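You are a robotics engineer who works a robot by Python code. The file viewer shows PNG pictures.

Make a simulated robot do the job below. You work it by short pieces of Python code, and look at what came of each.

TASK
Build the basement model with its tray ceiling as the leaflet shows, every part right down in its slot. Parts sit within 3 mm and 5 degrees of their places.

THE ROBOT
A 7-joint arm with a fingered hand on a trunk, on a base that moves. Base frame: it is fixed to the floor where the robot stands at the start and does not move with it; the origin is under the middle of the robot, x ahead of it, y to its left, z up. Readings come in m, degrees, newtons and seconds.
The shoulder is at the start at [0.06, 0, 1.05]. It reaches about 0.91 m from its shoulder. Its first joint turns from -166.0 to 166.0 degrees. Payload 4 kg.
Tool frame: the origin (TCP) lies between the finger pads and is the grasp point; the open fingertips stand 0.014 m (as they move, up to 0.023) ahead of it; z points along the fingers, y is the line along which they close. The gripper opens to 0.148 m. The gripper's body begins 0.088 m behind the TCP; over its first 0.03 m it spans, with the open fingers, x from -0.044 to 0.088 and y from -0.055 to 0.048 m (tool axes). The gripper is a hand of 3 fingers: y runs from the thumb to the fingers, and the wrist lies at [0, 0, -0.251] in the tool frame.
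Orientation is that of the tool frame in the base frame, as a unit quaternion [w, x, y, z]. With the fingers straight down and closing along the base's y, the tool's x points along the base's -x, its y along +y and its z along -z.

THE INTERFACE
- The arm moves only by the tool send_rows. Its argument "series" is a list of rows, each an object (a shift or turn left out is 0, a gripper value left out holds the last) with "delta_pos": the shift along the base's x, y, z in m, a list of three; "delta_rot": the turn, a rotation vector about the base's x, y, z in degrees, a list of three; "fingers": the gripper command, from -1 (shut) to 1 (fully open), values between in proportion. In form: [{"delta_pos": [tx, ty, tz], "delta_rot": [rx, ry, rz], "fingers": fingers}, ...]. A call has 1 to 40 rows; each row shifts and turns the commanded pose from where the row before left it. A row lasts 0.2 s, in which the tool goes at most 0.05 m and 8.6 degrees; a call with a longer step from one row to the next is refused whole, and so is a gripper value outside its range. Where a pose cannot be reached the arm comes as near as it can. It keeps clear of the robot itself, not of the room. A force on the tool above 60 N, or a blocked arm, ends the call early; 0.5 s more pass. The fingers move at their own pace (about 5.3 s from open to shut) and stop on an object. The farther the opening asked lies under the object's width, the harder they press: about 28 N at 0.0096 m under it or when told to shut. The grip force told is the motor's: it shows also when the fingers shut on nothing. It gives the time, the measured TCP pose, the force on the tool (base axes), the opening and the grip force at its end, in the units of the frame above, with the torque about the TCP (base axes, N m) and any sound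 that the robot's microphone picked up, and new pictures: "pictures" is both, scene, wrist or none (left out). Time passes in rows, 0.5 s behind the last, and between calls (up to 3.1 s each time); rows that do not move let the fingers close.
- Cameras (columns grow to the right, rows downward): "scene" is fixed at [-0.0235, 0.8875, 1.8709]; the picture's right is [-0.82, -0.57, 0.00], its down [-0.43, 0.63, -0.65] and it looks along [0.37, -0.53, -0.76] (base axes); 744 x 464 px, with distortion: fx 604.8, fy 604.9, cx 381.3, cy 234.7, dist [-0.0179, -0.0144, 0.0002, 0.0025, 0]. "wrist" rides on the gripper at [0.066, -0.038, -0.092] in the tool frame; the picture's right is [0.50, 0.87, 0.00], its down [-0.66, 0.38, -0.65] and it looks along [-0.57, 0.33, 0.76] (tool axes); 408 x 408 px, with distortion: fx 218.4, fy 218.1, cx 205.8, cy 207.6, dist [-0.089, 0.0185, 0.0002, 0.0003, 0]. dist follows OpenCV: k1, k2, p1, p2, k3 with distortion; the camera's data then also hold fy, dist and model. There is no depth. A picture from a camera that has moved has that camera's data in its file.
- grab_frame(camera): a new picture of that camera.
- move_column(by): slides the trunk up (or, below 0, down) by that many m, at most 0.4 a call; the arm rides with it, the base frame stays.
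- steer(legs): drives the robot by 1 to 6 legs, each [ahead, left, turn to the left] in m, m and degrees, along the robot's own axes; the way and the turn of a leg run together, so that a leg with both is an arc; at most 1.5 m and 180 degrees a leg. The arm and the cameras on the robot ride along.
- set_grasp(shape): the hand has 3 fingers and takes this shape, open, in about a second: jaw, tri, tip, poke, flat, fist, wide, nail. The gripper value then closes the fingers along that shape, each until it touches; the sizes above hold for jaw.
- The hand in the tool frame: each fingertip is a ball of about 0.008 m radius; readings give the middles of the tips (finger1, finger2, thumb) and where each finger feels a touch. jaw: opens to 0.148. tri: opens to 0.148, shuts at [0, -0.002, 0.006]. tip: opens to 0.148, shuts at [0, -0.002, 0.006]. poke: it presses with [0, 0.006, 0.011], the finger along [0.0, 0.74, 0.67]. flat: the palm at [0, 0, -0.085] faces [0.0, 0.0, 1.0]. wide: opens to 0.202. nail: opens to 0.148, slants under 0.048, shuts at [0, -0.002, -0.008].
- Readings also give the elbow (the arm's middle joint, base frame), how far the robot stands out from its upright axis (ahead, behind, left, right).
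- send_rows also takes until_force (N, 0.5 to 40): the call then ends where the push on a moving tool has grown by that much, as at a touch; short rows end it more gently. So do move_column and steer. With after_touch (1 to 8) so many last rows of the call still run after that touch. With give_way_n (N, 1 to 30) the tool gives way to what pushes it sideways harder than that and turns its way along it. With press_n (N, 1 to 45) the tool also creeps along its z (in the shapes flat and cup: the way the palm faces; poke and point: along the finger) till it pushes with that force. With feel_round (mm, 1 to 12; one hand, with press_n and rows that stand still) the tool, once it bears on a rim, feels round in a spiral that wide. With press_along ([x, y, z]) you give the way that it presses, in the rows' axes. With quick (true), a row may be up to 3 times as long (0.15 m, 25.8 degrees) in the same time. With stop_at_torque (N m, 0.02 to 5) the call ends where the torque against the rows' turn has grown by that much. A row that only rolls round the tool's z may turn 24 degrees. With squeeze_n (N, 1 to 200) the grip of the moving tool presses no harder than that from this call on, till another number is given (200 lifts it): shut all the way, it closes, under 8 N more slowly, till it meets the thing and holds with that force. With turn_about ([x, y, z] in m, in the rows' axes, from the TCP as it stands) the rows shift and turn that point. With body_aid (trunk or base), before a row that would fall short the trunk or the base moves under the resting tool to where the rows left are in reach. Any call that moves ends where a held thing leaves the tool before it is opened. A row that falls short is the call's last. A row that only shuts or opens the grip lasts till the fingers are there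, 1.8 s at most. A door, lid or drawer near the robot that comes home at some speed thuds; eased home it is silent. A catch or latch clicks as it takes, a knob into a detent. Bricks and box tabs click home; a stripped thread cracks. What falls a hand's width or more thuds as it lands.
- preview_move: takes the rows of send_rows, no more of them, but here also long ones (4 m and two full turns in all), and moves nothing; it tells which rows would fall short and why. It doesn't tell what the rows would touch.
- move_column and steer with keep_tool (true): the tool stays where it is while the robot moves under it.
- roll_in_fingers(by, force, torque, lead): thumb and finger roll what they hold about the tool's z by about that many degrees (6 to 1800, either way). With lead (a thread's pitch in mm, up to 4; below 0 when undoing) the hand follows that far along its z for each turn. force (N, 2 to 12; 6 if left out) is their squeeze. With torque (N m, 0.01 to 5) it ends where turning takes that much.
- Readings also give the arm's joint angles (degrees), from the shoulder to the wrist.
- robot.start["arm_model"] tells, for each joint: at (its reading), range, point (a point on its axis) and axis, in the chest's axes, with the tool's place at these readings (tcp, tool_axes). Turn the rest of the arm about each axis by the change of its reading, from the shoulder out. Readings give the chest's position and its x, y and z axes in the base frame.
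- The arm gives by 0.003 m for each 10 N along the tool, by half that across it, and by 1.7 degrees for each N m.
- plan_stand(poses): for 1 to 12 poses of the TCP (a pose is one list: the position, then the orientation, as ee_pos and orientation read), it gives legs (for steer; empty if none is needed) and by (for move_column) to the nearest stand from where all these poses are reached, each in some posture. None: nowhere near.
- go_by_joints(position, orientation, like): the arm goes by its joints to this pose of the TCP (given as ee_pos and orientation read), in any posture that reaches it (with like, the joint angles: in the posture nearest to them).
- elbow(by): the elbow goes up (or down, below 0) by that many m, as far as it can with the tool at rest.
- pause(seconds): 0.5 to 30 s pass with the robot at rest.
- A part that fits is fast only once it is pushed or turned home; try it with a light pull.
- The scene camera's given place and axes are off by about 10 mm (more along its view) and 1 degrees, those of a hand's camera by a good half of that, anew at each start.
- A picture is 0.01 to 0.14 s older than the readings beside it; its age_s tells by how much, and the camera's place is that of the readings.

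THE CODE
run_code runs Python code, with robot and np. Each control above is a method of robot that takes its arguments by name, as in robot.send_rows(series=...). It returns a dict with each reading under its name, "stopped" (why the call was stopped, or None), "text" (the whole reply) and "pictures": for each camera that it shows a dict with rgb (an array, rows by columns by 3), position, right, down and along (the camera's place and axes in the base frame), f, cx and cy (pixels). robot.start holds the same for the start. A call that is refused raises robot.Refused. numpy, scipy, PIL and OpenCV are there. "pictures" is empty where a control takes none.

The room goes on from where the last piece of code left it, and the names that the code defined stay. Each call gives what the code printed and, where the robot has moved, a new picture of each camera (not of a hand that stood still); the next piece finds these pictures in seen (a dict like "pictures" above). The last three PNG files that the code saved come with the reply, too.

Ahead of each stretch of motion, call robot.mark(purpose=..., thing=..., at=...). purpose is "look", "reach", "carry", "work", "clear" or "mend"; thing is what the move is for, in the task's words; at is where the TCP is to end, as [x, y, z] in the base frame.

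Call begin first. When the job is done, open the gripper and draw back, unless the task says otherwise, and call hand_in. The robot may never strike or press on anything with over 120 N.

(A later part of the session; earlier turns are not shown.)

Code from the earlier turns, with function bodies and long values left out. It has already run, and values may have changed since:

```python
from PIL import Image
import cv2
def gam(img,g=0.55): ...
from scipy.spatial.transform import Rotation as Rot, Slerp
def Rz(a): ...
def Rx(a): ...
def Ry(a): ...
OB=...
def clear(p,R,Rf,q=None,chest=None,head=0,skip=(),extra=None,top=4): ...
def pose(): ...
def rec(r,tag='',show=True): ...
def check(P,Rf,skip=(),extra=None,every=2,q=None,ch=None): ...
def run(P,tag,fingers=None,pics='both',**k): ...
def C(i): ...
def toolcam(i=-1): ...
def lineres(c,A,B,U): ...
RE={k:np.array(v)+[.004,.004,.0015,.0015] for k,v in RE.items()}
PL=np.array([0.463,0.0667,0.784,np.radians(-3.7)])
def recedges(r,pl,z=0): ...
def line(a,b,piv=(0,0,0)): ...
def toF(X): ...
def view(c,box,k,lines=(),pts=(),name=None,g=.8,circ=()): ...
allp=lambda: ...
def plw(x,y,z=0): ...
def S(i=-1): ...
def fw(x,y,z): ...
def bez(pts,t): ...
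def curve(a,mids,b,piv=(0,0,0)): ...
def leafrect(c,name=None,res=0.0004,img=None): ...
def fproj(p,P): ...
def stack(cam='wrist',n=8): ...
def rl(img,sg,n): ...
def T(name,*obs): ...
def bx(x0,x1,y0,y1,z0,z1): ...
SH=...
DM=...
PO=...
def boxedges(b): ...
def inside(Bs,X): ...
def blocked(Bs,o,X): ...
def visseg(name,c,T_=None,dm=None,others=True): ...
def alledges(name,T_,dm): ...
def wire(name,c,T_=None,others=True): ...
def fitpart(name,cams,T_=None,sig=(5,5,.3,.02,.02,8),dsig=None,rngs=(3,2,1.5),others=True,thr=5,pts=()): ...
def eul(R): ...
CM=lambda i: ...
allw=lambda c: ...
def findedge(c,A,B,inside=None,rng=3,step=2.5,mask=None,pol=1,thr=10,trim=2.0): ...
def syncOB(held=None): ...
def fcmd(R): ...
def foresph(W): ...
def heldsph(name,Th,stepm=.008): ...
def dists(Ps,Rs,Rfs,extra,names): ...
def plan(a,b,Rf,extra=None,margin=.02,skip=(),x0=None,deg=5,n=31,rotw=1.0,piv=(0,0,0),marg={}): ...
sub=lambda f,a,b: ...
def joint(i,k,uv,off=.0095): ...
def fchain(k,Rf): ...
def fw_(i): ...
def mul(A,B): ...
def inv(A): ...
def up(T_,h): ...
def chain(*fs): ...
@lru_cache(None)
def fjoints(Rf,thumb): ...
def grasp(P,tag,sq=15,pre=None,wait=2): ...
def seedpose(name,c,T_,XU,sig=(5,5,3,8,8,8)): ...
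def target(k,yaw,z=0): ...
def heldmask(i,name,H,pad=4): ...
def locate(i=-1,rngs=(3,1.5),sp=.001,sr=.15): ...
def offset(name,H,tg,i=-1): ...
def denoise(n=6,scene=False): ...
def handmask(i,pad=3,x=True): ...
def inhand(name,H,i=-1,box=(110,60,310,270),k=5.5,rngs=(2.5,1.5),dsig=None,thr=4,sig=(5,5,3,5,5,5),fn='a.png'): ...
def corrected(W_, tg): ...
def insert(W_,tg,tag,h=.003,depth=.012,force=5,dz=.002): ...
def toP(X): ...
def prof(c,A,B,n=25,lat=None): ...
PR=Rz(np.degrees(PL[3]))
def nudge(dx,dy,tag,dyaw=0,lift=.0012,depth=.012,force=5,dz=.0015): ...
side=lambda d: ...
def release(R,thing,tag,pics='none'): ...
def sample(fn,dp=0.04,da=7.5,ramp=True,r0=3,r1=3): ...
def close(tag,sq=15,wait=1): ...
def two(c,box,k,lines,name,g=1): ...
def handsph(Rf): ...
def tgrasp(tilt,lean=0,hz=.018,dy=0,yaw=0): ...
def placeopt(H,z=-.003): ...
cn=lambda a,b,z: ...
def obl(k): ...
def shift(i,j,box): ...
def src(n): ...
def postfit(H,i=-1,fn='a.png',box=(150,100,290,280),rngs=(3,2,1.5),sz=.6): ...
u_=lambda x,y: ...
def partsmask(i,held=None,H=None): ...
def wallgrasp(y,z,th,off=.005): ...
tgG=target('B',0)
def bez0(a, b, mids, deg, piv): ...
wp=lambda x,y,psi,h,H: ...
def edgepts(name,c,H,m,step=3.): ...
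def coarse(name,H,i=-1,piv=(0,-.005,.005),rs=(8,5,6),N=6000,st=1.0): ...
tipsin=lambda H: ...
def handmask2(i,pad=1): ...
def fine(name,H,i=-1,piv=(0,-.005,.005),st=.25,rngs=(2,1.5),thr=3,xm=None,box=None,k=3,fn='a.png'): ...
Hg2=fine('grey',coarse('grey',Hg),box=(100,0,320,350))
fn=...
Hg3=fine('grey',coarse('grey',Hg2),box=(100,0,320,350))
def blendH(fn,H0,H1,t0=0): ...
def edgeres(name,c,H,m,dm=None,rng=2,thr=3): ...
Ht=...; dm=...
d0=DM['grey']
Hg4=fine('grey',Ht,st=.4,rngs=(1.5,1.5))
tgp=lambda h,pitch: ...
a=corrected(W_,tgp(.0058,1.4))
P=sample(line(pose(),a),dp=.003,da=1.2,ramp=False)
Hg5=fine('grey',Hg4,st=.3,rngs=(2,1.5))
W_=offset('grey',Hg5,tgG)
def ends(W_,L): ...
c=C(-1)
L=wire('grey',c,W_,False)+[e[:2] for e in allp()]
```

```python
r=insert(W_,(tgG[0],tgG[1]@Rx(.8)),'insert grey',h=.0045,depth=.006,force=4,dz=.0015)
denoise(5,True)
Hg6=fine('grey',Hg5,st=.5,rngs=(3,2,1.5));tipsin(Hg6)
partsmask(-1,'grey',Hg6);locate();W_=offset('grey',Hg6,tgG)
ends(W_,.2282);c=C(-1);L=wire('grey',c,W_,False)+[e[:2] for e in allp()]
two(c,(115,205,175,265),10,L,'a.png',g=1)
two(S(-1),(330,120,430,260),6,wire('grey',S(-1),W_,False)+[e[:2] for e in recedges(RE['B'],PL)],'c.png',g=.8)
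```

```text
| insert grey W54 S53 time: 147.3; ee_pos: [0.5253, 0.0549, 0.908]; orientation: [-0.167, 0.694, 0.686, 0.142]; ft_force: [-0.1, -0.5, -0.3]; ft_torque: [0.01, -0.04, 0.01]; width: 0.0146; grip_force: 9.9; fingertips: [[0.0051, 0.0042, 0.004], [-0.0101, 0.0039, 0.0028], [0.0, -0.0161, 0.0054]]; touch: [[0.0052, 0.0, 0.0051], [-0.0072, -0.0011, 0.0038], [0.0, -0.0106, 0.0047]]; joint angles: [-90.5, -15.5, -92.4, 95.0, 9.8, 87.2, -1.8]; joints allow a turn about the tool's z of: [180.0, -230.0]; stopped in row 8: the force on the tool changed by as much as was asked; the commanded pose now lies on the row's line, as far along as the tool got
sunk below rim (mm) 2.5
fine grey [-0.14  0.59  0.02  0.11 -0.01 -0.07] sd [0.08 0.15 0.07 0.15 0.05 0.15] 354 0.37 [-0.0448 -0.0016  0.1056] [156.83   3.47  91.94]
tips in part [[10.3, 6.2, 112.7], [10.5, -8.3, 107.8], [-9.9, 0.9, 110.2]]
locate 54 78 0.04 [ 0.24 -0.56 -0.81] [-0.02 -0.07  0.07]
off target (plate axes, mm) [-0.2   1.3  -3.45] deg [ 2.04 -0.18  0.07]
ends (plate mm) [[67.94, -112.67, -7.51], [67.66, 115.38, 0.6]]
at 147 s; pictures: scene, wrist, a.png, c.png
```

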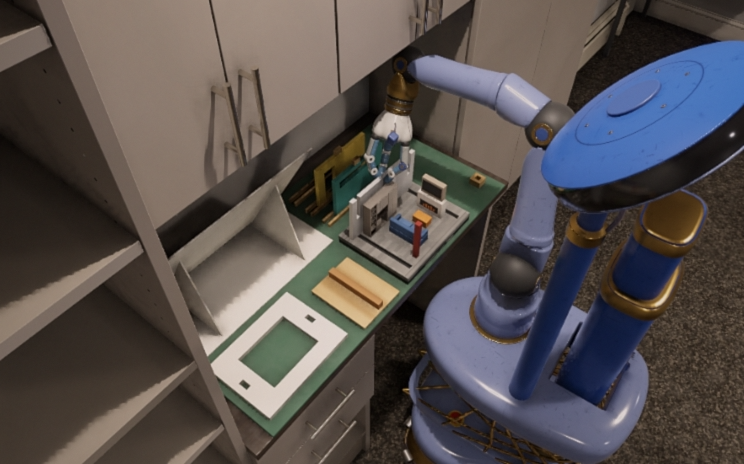

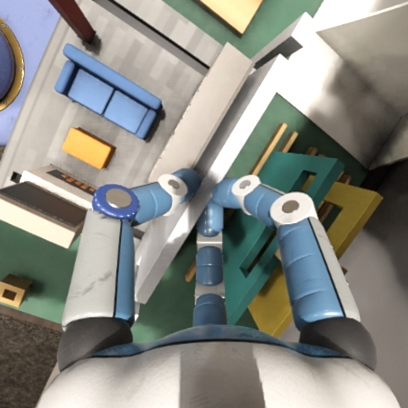

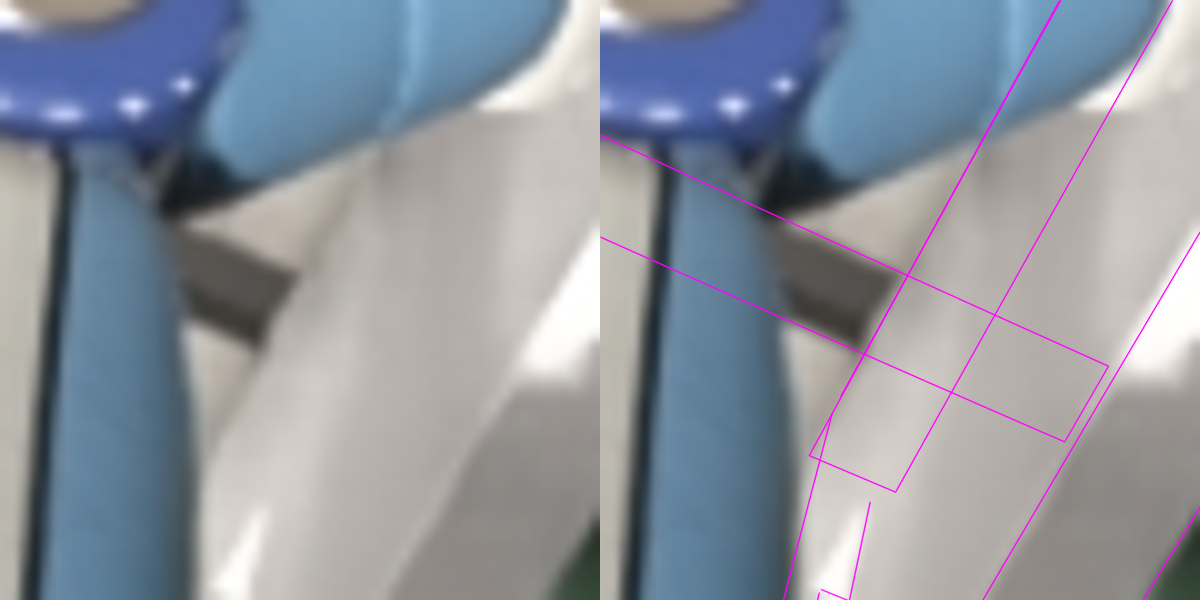

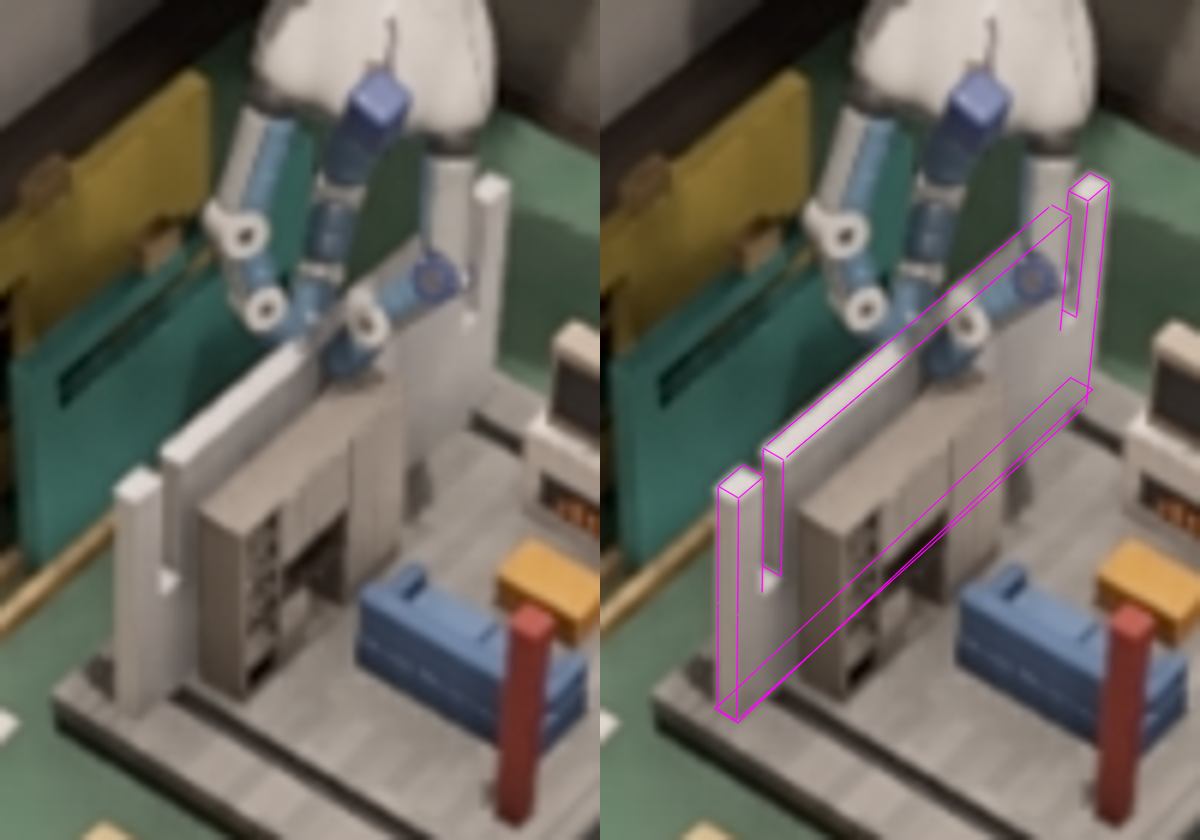

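```python
a=corrected(W_,(W_[0]+PR@[.0004,-.0012,.0004],W_[1]))
b=corrected(W_,(tgG[0]+PR@[.0002,.0002,-.0062],tgG[1]@Rx(.7)))
P=sample(line(pose(),a),dp=.0008,ramp=False)+sample(line(a,b,Hg6[0]),dp=.001,da=.4,ramp=False);print(len(P))
r=run(P,'ease grey',until_force=4)
denoise(5,True)
Hg6=fine('grey',Hg6,st=.5,rngs=(3,2,1.5));tipsin(Hg6)
partsmask(-1,'grey',Hg6);locate();W_=offset('grey',Hg6,tgG)
ends(W_,.2282);c=C(-1);L=wire('grey',c,W_,False)+[e[:2] for e in allp()]
two(c,(115,205,175,265),10,L,'a.png',g=1)
two(S(-1),(330,120,430,260),6,wire('grey',S(-1),W_,False)+[e[:2] for e in recedges(RE['B'],PL)],'c.png',g=.8)
```

```text
7
| ease grey W55 S54 time: 149.0; ee_pos: [0.5294, 0.0578, 0.905]; orientation: [-0.162, 0.695, 0.688, 0.131]; ft_force: [0.1, 0.6, -1.1]; ft_torque: [0.01, 0.0, -0.01]; width: 0.0147; grip_force: 10.1; fingertips: [[0.0051, 0.0042, 0.004], [-0.0101, 0.0039, 0.0028], [0.0, -0.0161, 0.0054]]; touch: [[0.0045, -0.0002, 0.0052], [-0.0081, -0.001, 0.0042], [0.0004, -0.0116, 0.0054]]; joint angles: [-91.9, -14.9, -93.0, 94.9, 8.9, 87.1, -0.9]; joints allow a turn about the tool's z of: [180.0, -230.0]
fine grey [-0.02 -0.11 -0.01 -0.02 -0.01 -0.09] sd [0.09 0.15 0.07 0.16 0.06 0.15] 355 0.31 [-0.045  -0.0016  0.1054] [156.72   3.49  91.93]
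tips in part [[10.3, 6.2, 112.6], [10.5, -8.2, 107.7], [-9.9, 1.0, 110.2]]
locate 55 73 0.03 [-0.98 -1.49 -0.14] [-0.09  0.06 -0.01]
off target (plate axes, mm) [ 0.01 -0.19 -5.58] deg [0.45 0.16 0.13]
ends (plate mm) [[68.26, -114.24, -6.47], [67.75, 113.96, -4.69]]
at 149 s; pictures: scene, wrist, a.png, c.png
```

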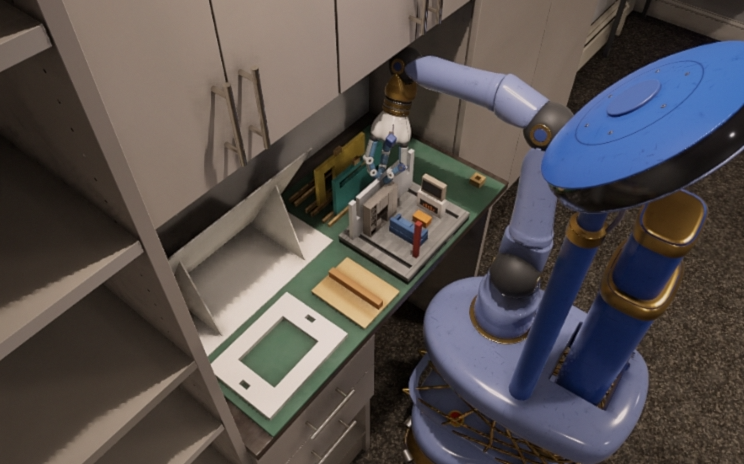

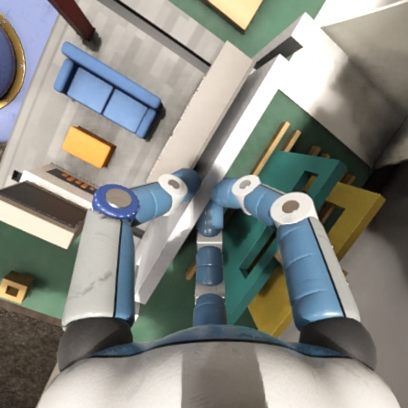

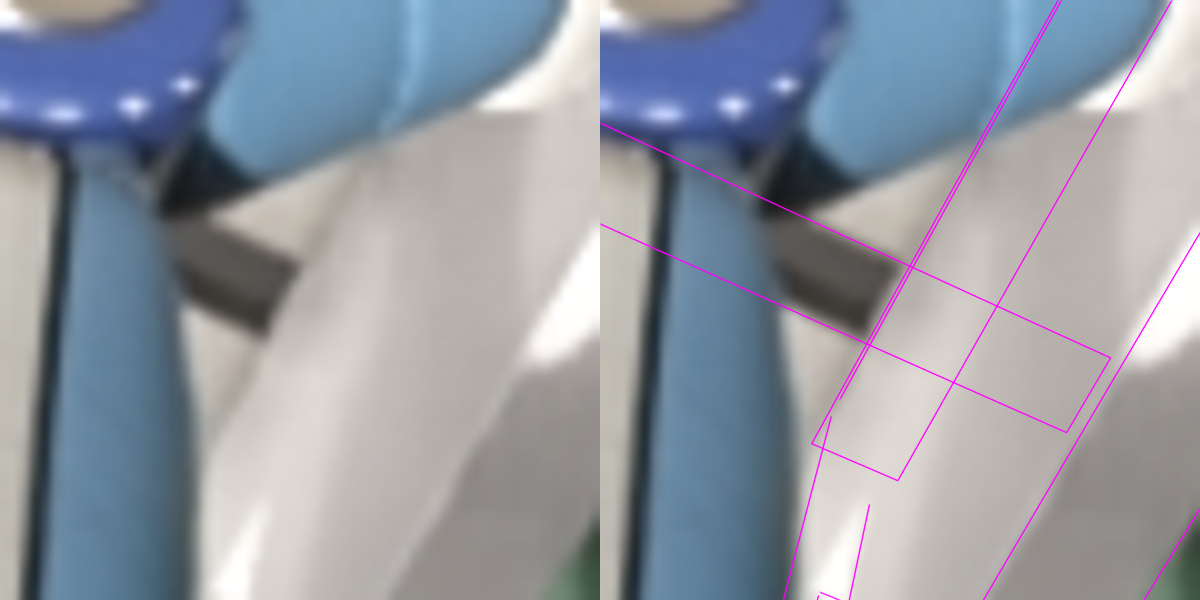

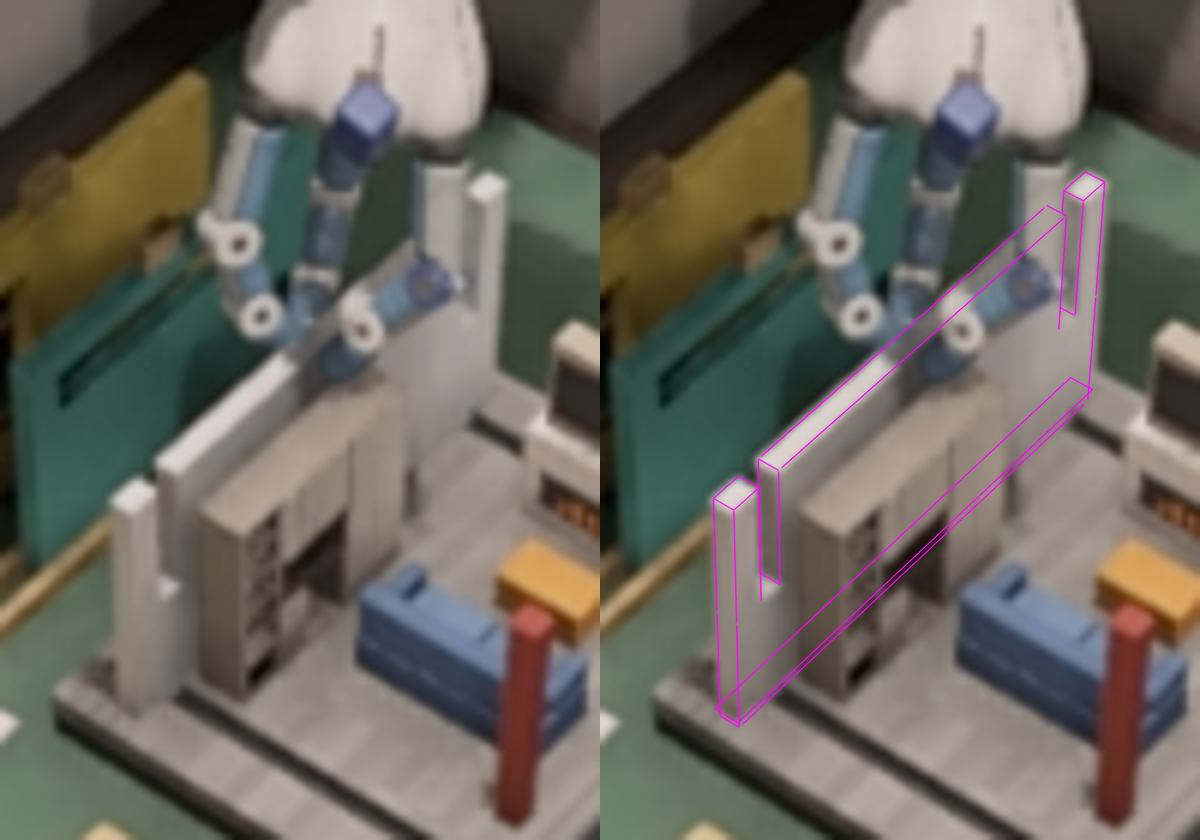

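```python
r=rec(robot.send_rows(series=[{'delta_pos':[0,0,-.0008]}]*2,until_force=3,pictures='none'),'grey down')
r=release(.025,'back wall','release grey',pics='both')
denoise(5,True)
PO['grey']=up(tgG,-.009)
partsmask(-1);locate();c=C(-1)
Tg,_=fitpart('grey',[(c,handmask2(-1))],sig=(.7,1.5,3,1,2,.4),rngs=(3,2,1.5),thr=3)
ends(Tg,.2282);print(eul(PR.T@Tg[1]))
two(c,(100,0,320,350),3,wire('grey',c,Tg),'a.png',g=1)
two(S(-1),(330,120,430,260),6,wire('grey',S(-1),Tg),'c.png',g=.8)
```

```text
| grey down W55 S54 time: 150.1; ee_pos: [0.5295, 0.058, 0.9049]; orientation: [-0.162, 0.695, 0.688, 0.132]; ft_force: [-0.2, 0.0, 0.0]; ft_torque: [0.01, -0.03, 0.0]; width: 0.0144; grip_force: 9.6; fingertips: [[0.0051, 0.0042, 0.004], [-0.0101, 0.0039, 0.0028], [0.0, -0.0161, 0.0054]]; touch: [[0.0048, 0.0004, 0.0049], [-0.0081, -0.0017, 0.0036], [-0.0017, -0.0119, 0.0064]]; joint angles: [-91.9, -15.0, -93.0, 94.9, 8.9, 87.1, -0.9]; joints allow a turn about the tool's z of: [180.0, -230.0]; stopped in row 2: the force on the tool changed by as much as was asked; the commanded pose now lies on the row's line, as far along as the tool got
| release grey W56 S55 time: 151.6; ee_pos: [0.5282, 0.0561, 0.9061]; orientation: [-0.163, 0.696, 0.687, 0.131]; ft_force: [-0.1, 0.0, 2.0]; mean force: [0.13, 0.08, 1.47]; ft_torque: [0.01, 0.07, 0.02]; width: 0.0401; grip_force: 0.1; fingertips: [[0.0211, 0.0116, 0.0059], [-0.0215, 0.0117, 0.0059], [0.0005, -0.0308, 0.0063]]; touch: [-, -, [-0.0047, -0.0325, 0.0151]]; joint angles: [-92.2, -15.1, -93.2, 94.7, 8.9, 87.3, -0.7]; joints allow a turn about the tool's z of: [180.0, -230.0]
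locate 56 71 0.03 [-0.13 -0.57 -0.79] [-0.03 -0.02  0.06]
grey d [-0.25 -0.57  0.57 -0.15 -0.24  0.03] sd [0.12 0.13 0.1  0.14 0.07 0.03] n [(345, np.float64(0.25))] dims 
ends (plate mm) [[67.83, -114.63, -8.16], [67.73, 113.57, -8.7]]
[-0.14 -0.25  0.03]
at 152 s; pictures: scene, wrist, a.png, c.png
```

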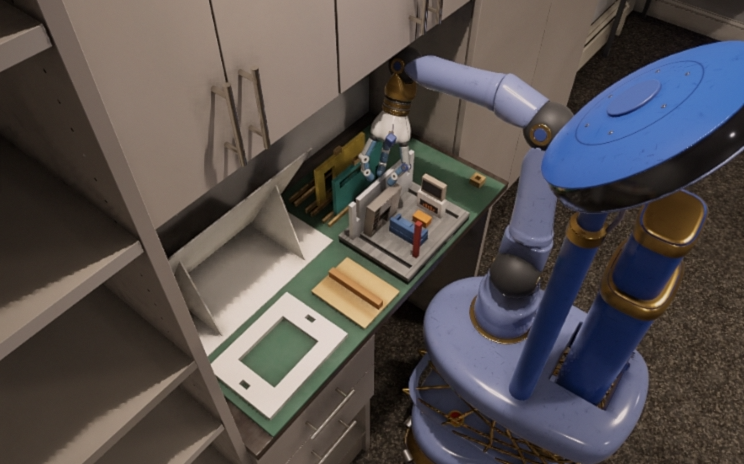

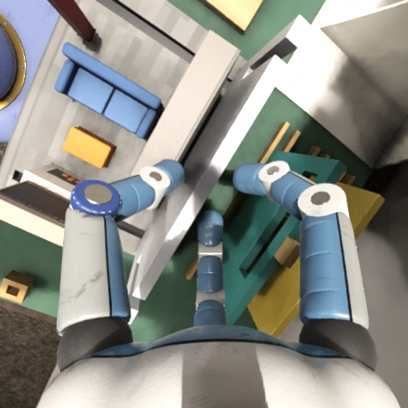

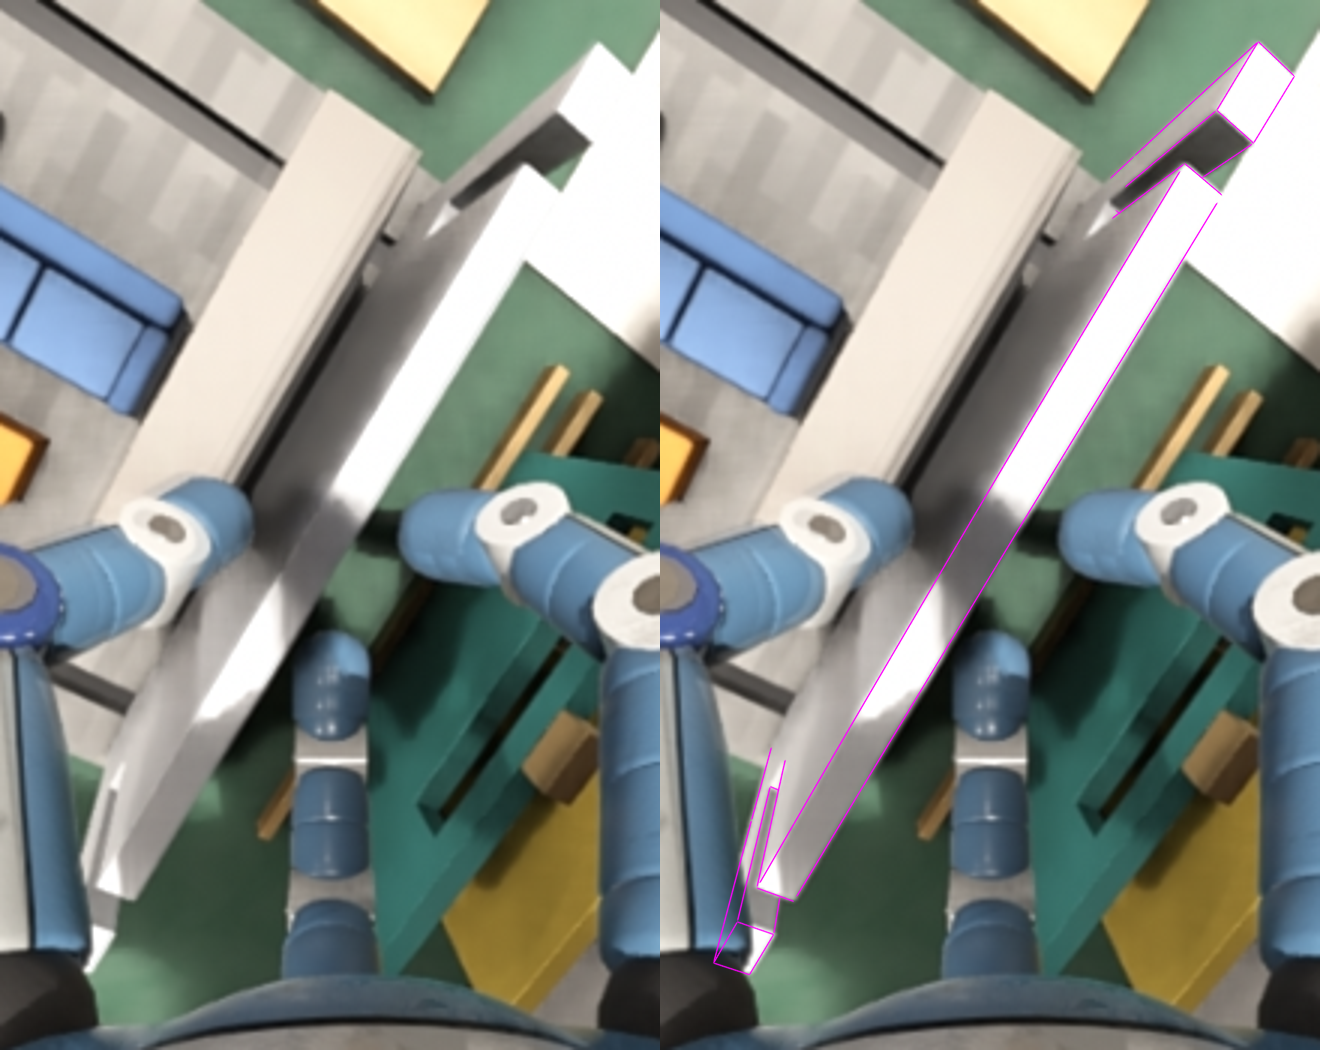

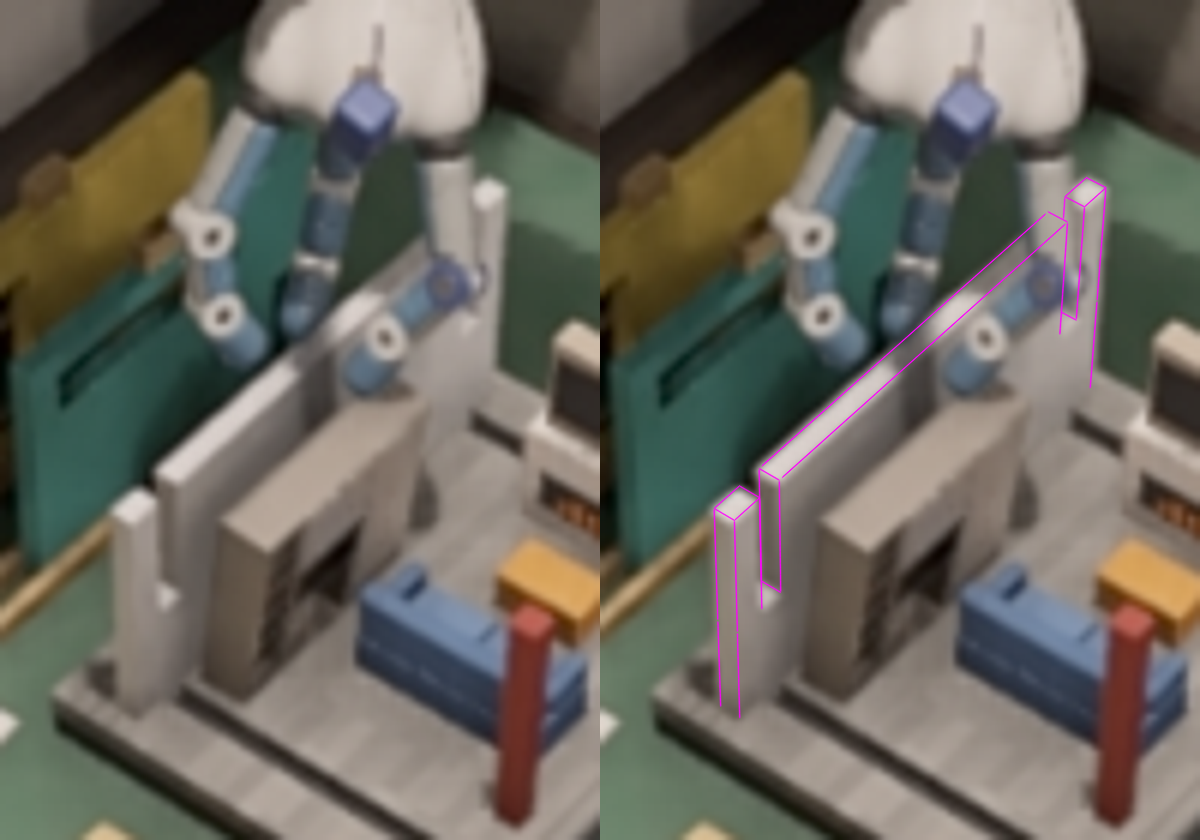

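```python
PO['grey']=Tg
def tiltbar(a):
    pv=PO['bar'][0]+PR@[-.0105,0,.008];R=PR@Ry(-a)@PR.T;return (pv+R@(PO['bar'][0]-pv),R@PO['bar'][1])
Tb,_=fitpart('bar',[(c,handmask2(-1)),(S(-1),None)],tiltbar(6.5),sig=(1,1,1.5,1,3,1),rngs=(4,2.5,1.5),thr=3)
print(toP(Tb[0]),eul(PR.T@Tb[1]))
H=mul(inv((c['pt'],c['Rt'])),Tb);tipsin(H);tipsin(mul(inv((c['pt'],c['Rt'])),Tg))
two(c,(100,0,280,240),3.6,wire('bar',c,Tb,False),'a.png',g=1)
two(S(-1),(330,120,430,260),6,wire('bar',S(-1),Tb),'c.png',g=.8)
```

```text
bar d [-3.29 -1.4   4.69 -0.21  1.53 -0.06] sd [0.18 0.61 0.29 0.41 0.1  0.05] n [(144, np.float64(0.14)), (46, np.float64(1.22))] dims 
[ 0.0445  0.0322 -0.0031] [-0.3  -4.99 -0.03]
tips in part [[50.6, -11.8, 111.6], [50.6, -50.6, 94.0], [8.6, -32.9, 108.3]]
tips in part [[18.0, 21.2, 120.9], [19.4, -17.7, 103.6], [-23.6, 0.2, 114.3]]
at 152 s; pictures: a.png, c.png
```

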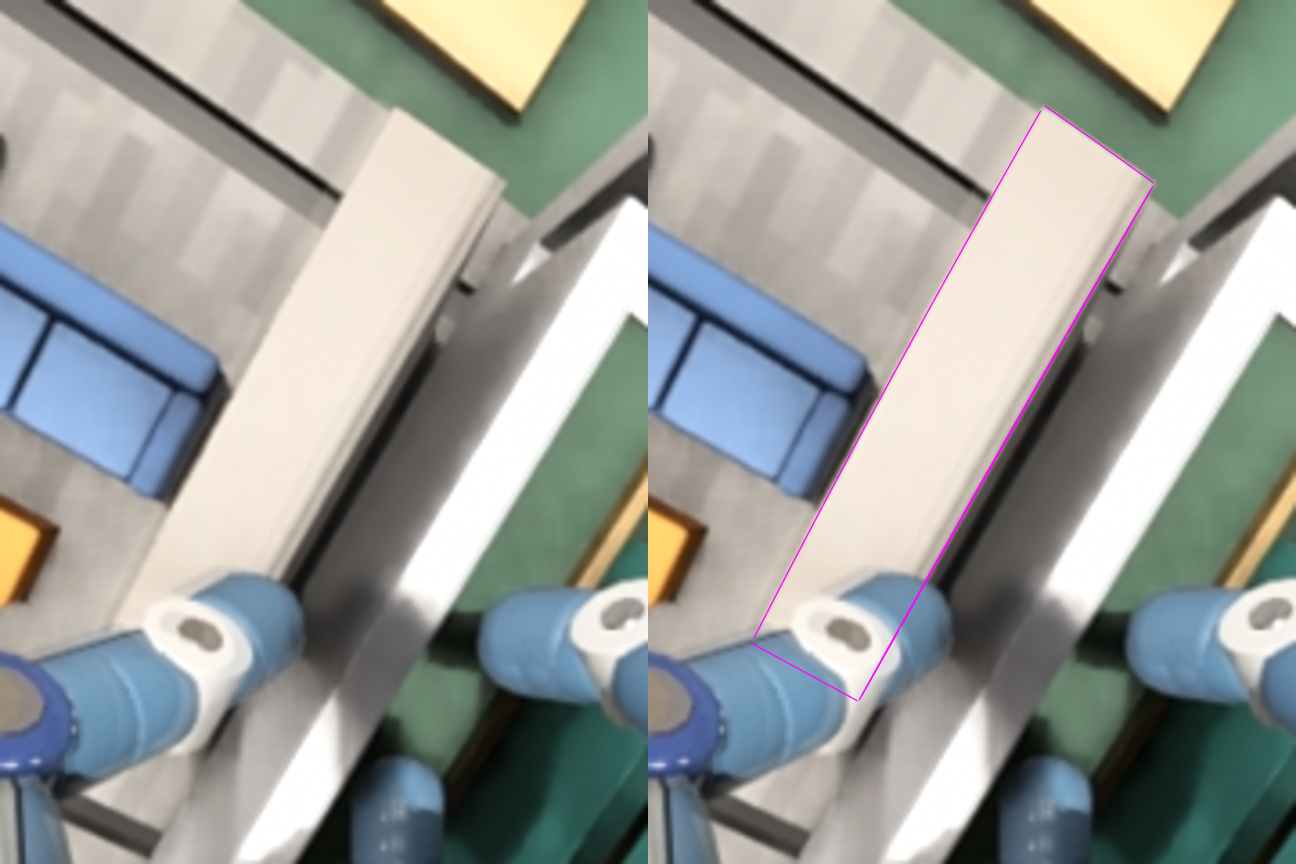

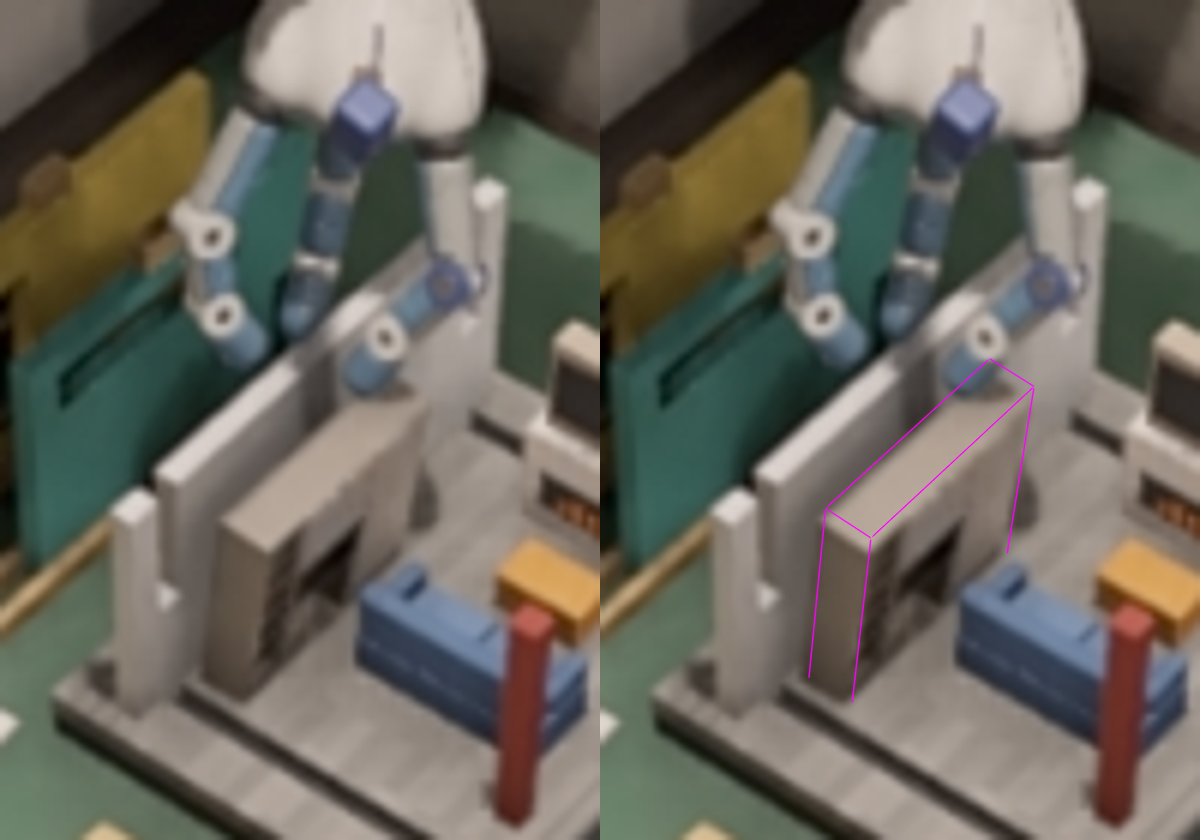

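```python
rows=[{'delta_pos':list(d)} for d in[(.0015,0,0),(.0015,0,0),(.001,0,.0006),(0,0,.0012),(0,0,.003),(-.001,0,.004)]]
robot.mark(purpose='mend',thing='bar',at=(pose()[0]+[.003,0,.009]).tolist())
r=rec(robot.send_rows(series=rows,pictures='both'),'right bar')
denoise(5,True)
partsmask(-1);locate();c=C(-1)
Tg,_=fitpart('grey',[(c,handmask2(-1))],sig=(.7,1.5,3,1,2,.4),rngs=(3,2,1.5),thr=3)
ends(Tg,.2282);print(eul(PR.T@Tg[1]))
Image.fromarray(np.hstack([view(S(i),(330,150,430,260),6,wire('bar',S(i)),g=.8) for i in(51,-1)])).save('c.png')
Image.fromarray(np.hstack([view(C(i),(100,0,280,240),3.6,wire('bar',C(i)),g=1) for i in(53,-1)])).save('a.png')
```

```text
| right bar W57 S56 time: 153.6; ee_pos: [0.5294, 0.0548, 0.9148]; orientation: [-0.162, 0.695, 0.688, 0.132]; ft_force: [-0.8, -0.9, 0.1]; ft_torque: [0.02, 0.03, 0.02]; width: 0.0335; grip_force: 0.1; fingertips: [[0.0211, 0.0116, 0.0059], [-0.0215, 0.0117, 0.0059], [0.0, -0.0242, 0.0059]]; joint angles: [-93.8, -15.5, -94.0, 92.8, 8.4, 88.5, 0.2]; joints allow a turn about the tool's z of: [180.0, -230.0]
locate 57 76 0.03 [ 0.53 -0.17 -0.93] [-0.01 -0.07 -0.  ]
grey d [-0.15  0.23  0.33  0.39  0.19  0.03] sd [0.14 0.16 0.13 0.16 0.08 0.03] n [(324, np.float64(0.31))] dims 
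ends (plate mm) [[67.74, -114.41, -8.57], [67.51, 113.79, -7.62]]
[ 0.24 -0.04  0.06]
at 154 s; pictures: scene, wrist, c.png, a.png
```

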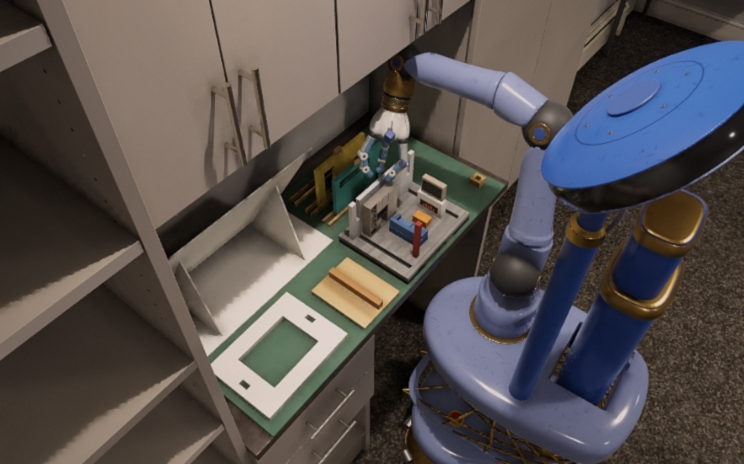

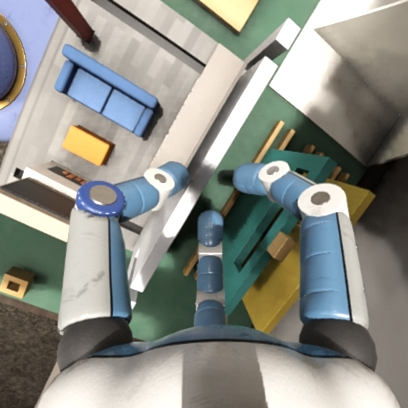

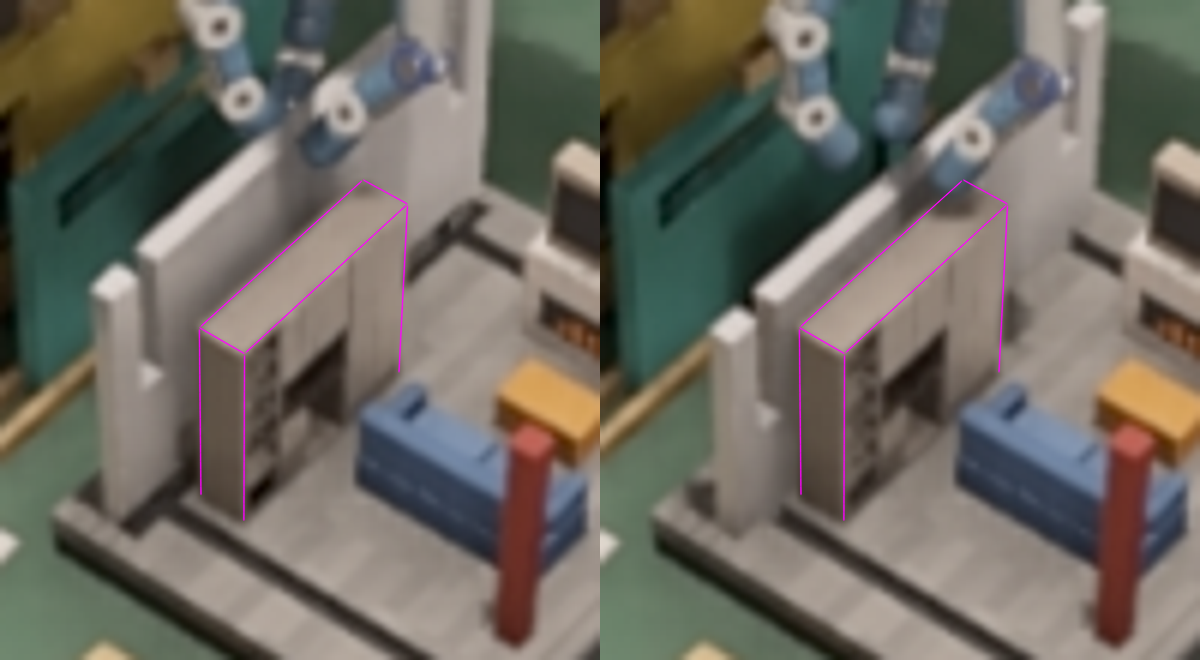

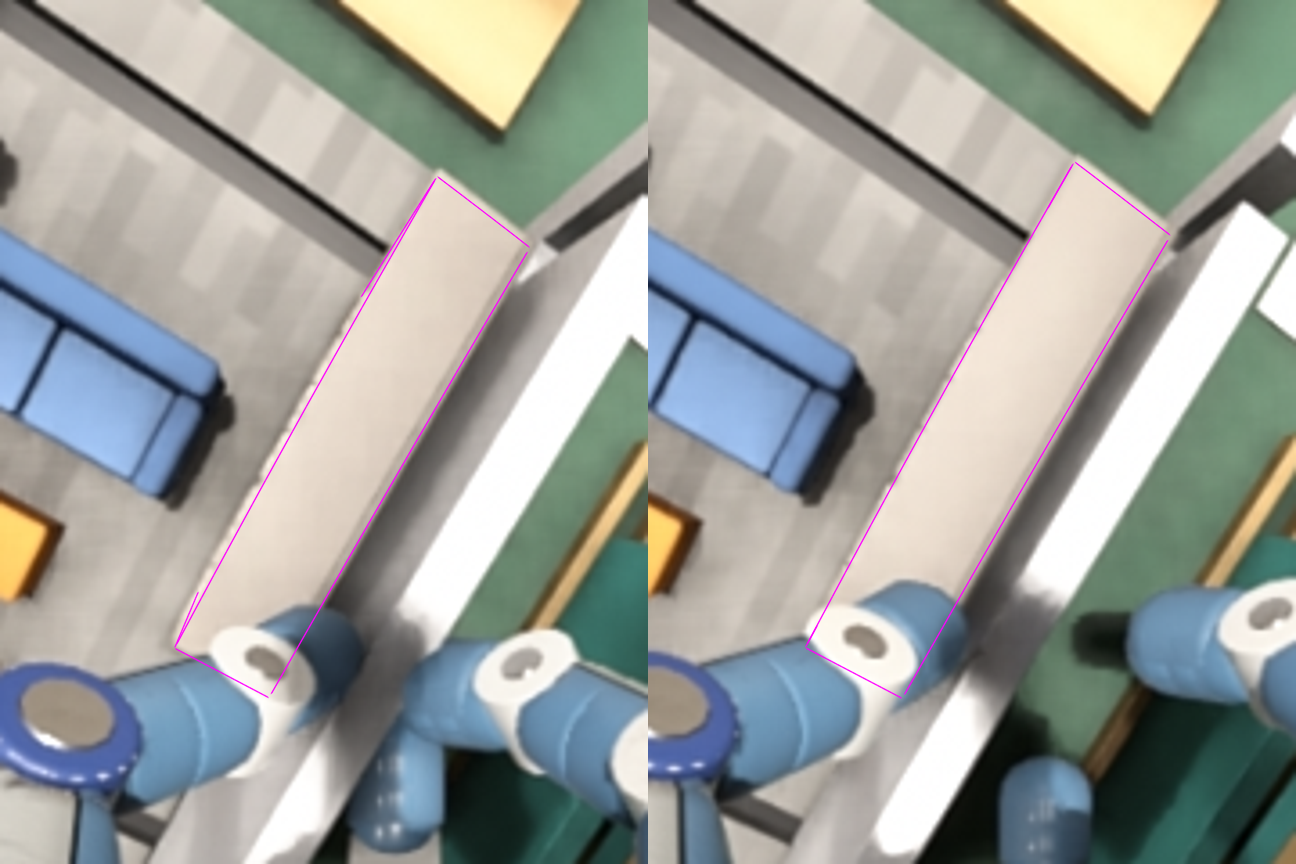

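```python
PO['grey']=(plw(.0677,-.0004,-.0085),PR.copy());syncOB()
for k in('teal','yellow'):
    DM[k][0]=.0094;DM[k][2]=.1188
    Tn,dn=fitpart(k,[(C(i),handmask2(i)) for i in(39,47,50,51,52,53,57)]+[(S(-1),None),(S(46),None)],sig=(3,3,1.5,.1,2,1),dsig=[.2,1,.5,1,.5,2,1,1,1],rngs=(3,2,1.5),thr=3)
    print(toF(Tn[0]),eul(Tn[1]));PO[k]=Tn;DM[k]=dn
def face(c,T_,x,name=None,res=.00025,yr=(-.095,.095),zr=(-.005,.14),g=.6):
    ys=np.arange(yr[1],yr[0],-res);zs=np.arange(zr[1],zr[0],-res);Y,Z=np.meshgrid(ys,zs);U=fproj(c,np.c_[np.full(Y.size,x),Y.ravel(),Z.ravel()]@T_[1].T+T_[0]).astype('f4')
    im=cv2.remap(gam(c['rgb'],g),U[:,0].reshape(Y.shape),U[:,1].reshape(Y.shape),cv2.INTER_CUBIC)
    for y in np.arange(-.08,.081,.02):
        for z in np.arange(0,.131,.02): cv2.drawMarker(im,(int((yr[1]-y)/res),int((zr[1]-z)/res)),(255,0,255),cv2.MARKER_CROSS,7)
        cv2.putText(im,'%d'%round(y*1e3),(int((yr[1]-y)/res)-8,12),0,.4,(255,255,0))
    return im
Image.fromarray(np.vstack([np.hstack([face(C(52),PO['teal'],-.0047),face(S(46),PO['teal'],-.0047)]),np.hstack([face(C(47),PO['yellow'],-.0047),face(C(57),PO['yellow'],-.0047)])])).save('a.png')
```

```text
teal d [ 0.46  0.3   3.27 -0.01 -0.36 -0.  ] sd [0.04 0.06 0.19 0.03 0.02 0.02] n [(18, np.float64(0.32)), (272, np.float64(0.31)), (230, np.float64(0.26)), (94, np.float64(0.13)), (106, np.float64(0.28)), (110, np.float64(0.29)), (143, np.float64(0.32)), (74, np.float64(0.27)), (83, np.float64(0.15))] dims [  9.4 173.5 115.6 -67.   11.2  55.2   7.   19.7  14.2]
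[0.2473 0.274  0.7778] [-0.06 -0.14 -3.38]
yellow d [ 2.64  0.24  0.13 -0.08 -1.38 -0.03] sd [0.06 0.06 0.36 0.04 0.03 0.02] n [(125, np.float64(0.73)), (240, np.float64(0.21)), (29, np.float64(0.11)), (104, np.float64(0.23)), (100, np.float64(0.15)), (80, np.float64(0.19)), (60, np.float64(0.14)), (60, np.float64(0.18))] dims [  9.3 173.4 119.2 -67.3  11.1  61.1   6.7  19.   13.6]
[0.3017 0.2741 0.7742] [-0.17 -0.06 -3.45]
at 154 s; pictures: a.png
```

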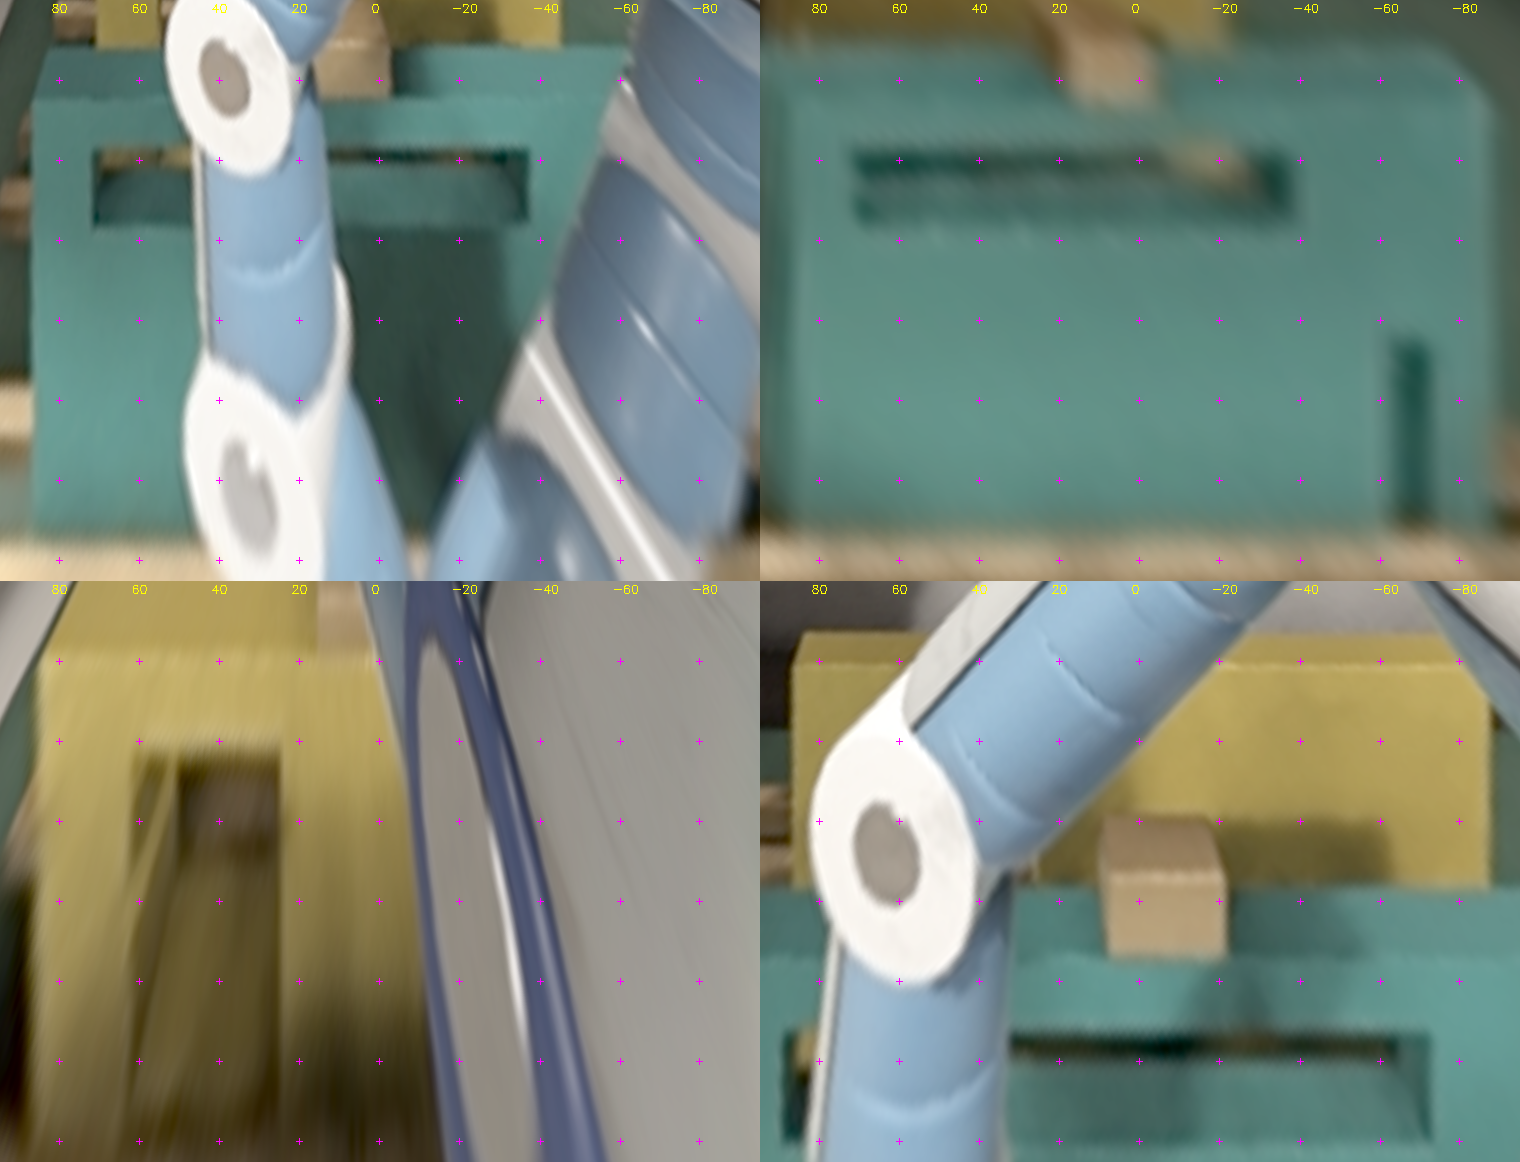

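```python
DM['teal']=np.array([.0094,.1735,.1188,-.0671,.0112,.0586,.007,.0197,.014]);PO['teal']=(fw(.2471,.274,.7746),Rz(-3.4))
DM['yellow']=DM['teal'].copy();PO['yellow']=(fw(.3016,.2743,.7746),Rz(-3.4));syncOB()
print([(j['range']) for j in robot.start['arm_model']['joints']] if 'joints' in robot.start['arm_model'] else robot.start['arm_model'].keys())
print(SH['fire'](DM['fire']),[(toF(OB[k][0]).round(3),OB[k][2]) for k in('leaf','leafsup')])
gT=wallgrasp(.0105,.1215,-28);Gt=mul(PO['teal'],gT)
tgR=(plw(.0677-.0671,-.0948,0),PR@Rz(90));tgL=(plw(.0677-.0671,.0948,0),PR@Rz(90))
print('grasp');q=check([Gt],.026,skip=('teal#2','teal#3'))
syncOB('teal')
for h in(.125,.06,-.0085):
    p_=mul(up(tgR,h),gT);q=check(sample(line(Gt,p_))[:-1],.013,q=q,every=100) if h>.1 else q;print('h',h);q=check([p_],.013,q=q)
for Rf in(.013,.02,.025): print(Rf,clear(*p_,Rf))
syncOB()
```

```text
dict_keys(['at', 'range', 'point', 'axis', 'slides', 'tcp', 'tool_axes'])
[array([[-0.0095, -0.0345,  0.    ],
       [ 0.0095,  0.0345,  0.058 ]]), array([[-0.0045, -0.0297,  0.058 ],
       [ 0.0095,  0.0297,  0.103 ]])] [(array([0.318, 0.62 , 0.906]), array([0.003, 0.203, 0.151])), (array([0.237, 0.623, 0.887]), array([0.0275, 0.1275, 0.113 ]))]
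grasp
0 [0.612 0.048 0.901] [-153.  -28. -117.   78.  -47.  105.   34.] 0.0 [(0.0143, 'fing', 'yellow#2'), (0.0149, 'palm', 'leaf'), (0.0158, 'tip', 'yellow#2')]
0 [0.607 0.046 0.905] [-150.  -26. -116.   80.  -47.  104.   31.] 0.0 [(0.0184, 'palm', 'leaf'), (0.0281, 'fing', 'yellow#2'), (0.0291, 'tip', 'yellow#2')]
12 [ 0.44  -0.025  1.043] [ -67.   41. -147.   94.   49.  109. -148.] 0.0209 [(0.0766, 'palm', 'h1'), (0.0789, 'fore', 'h1'), (0.0896, 'palm', 'cab')]
h 0.125
0 [ 0.436 -0.027  1.047] [ -64.   40. -147.   93.   50.  112. -152.] 0.0218 [(0.0774, 'palm', 'h1'), (0.083, 'fore', 'h1'), (0.0904, 'fing', 'h1')]
h 0.06
0 [ 0.436 -0.027  0.982] [ -64.   48. -147.  109.   52.  106. -161.] 0.0203 [(0.0733, 'tip', 'fire#1'), (0.0806, 'fing', 'fire#1'), (0.0894, 'fore', 'h1')]
h -0.0085
0 [ 0.436 -0.027  0.914] [ -64.   56. -147.  124.   55.  102. -169.] 0.0102 [(0.0048, 'tip', 'fire#1'), (0.0121, 'fing', 'fire#1'), (0.0498, 'tip', 'fire#0')]
0.013 [(0.0048, 'tip', 'fire#1'), (0.0121, 'fing', 'fire#1'), (0.0498, 'tip', 'fire#0'), (0.0546, 'tip', 'grey#1')]
0.02 [(0.002, 'tip', 'fire#1'), (0.0095, 'fing', 'fire#1'), (0.047, 'tip', 'fire#0'), (0.05, 'tip', 'grey#1')]
0.025 [(-0.0, 'tip', 'fire#1'), (0.0079, 'fing', 'fire#1'), (0.045, 'tip', 'fire#0'), (0.0466, 'tip', 'grey#1')]
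at 154 s; pictures: none, as the robot has not moved
```

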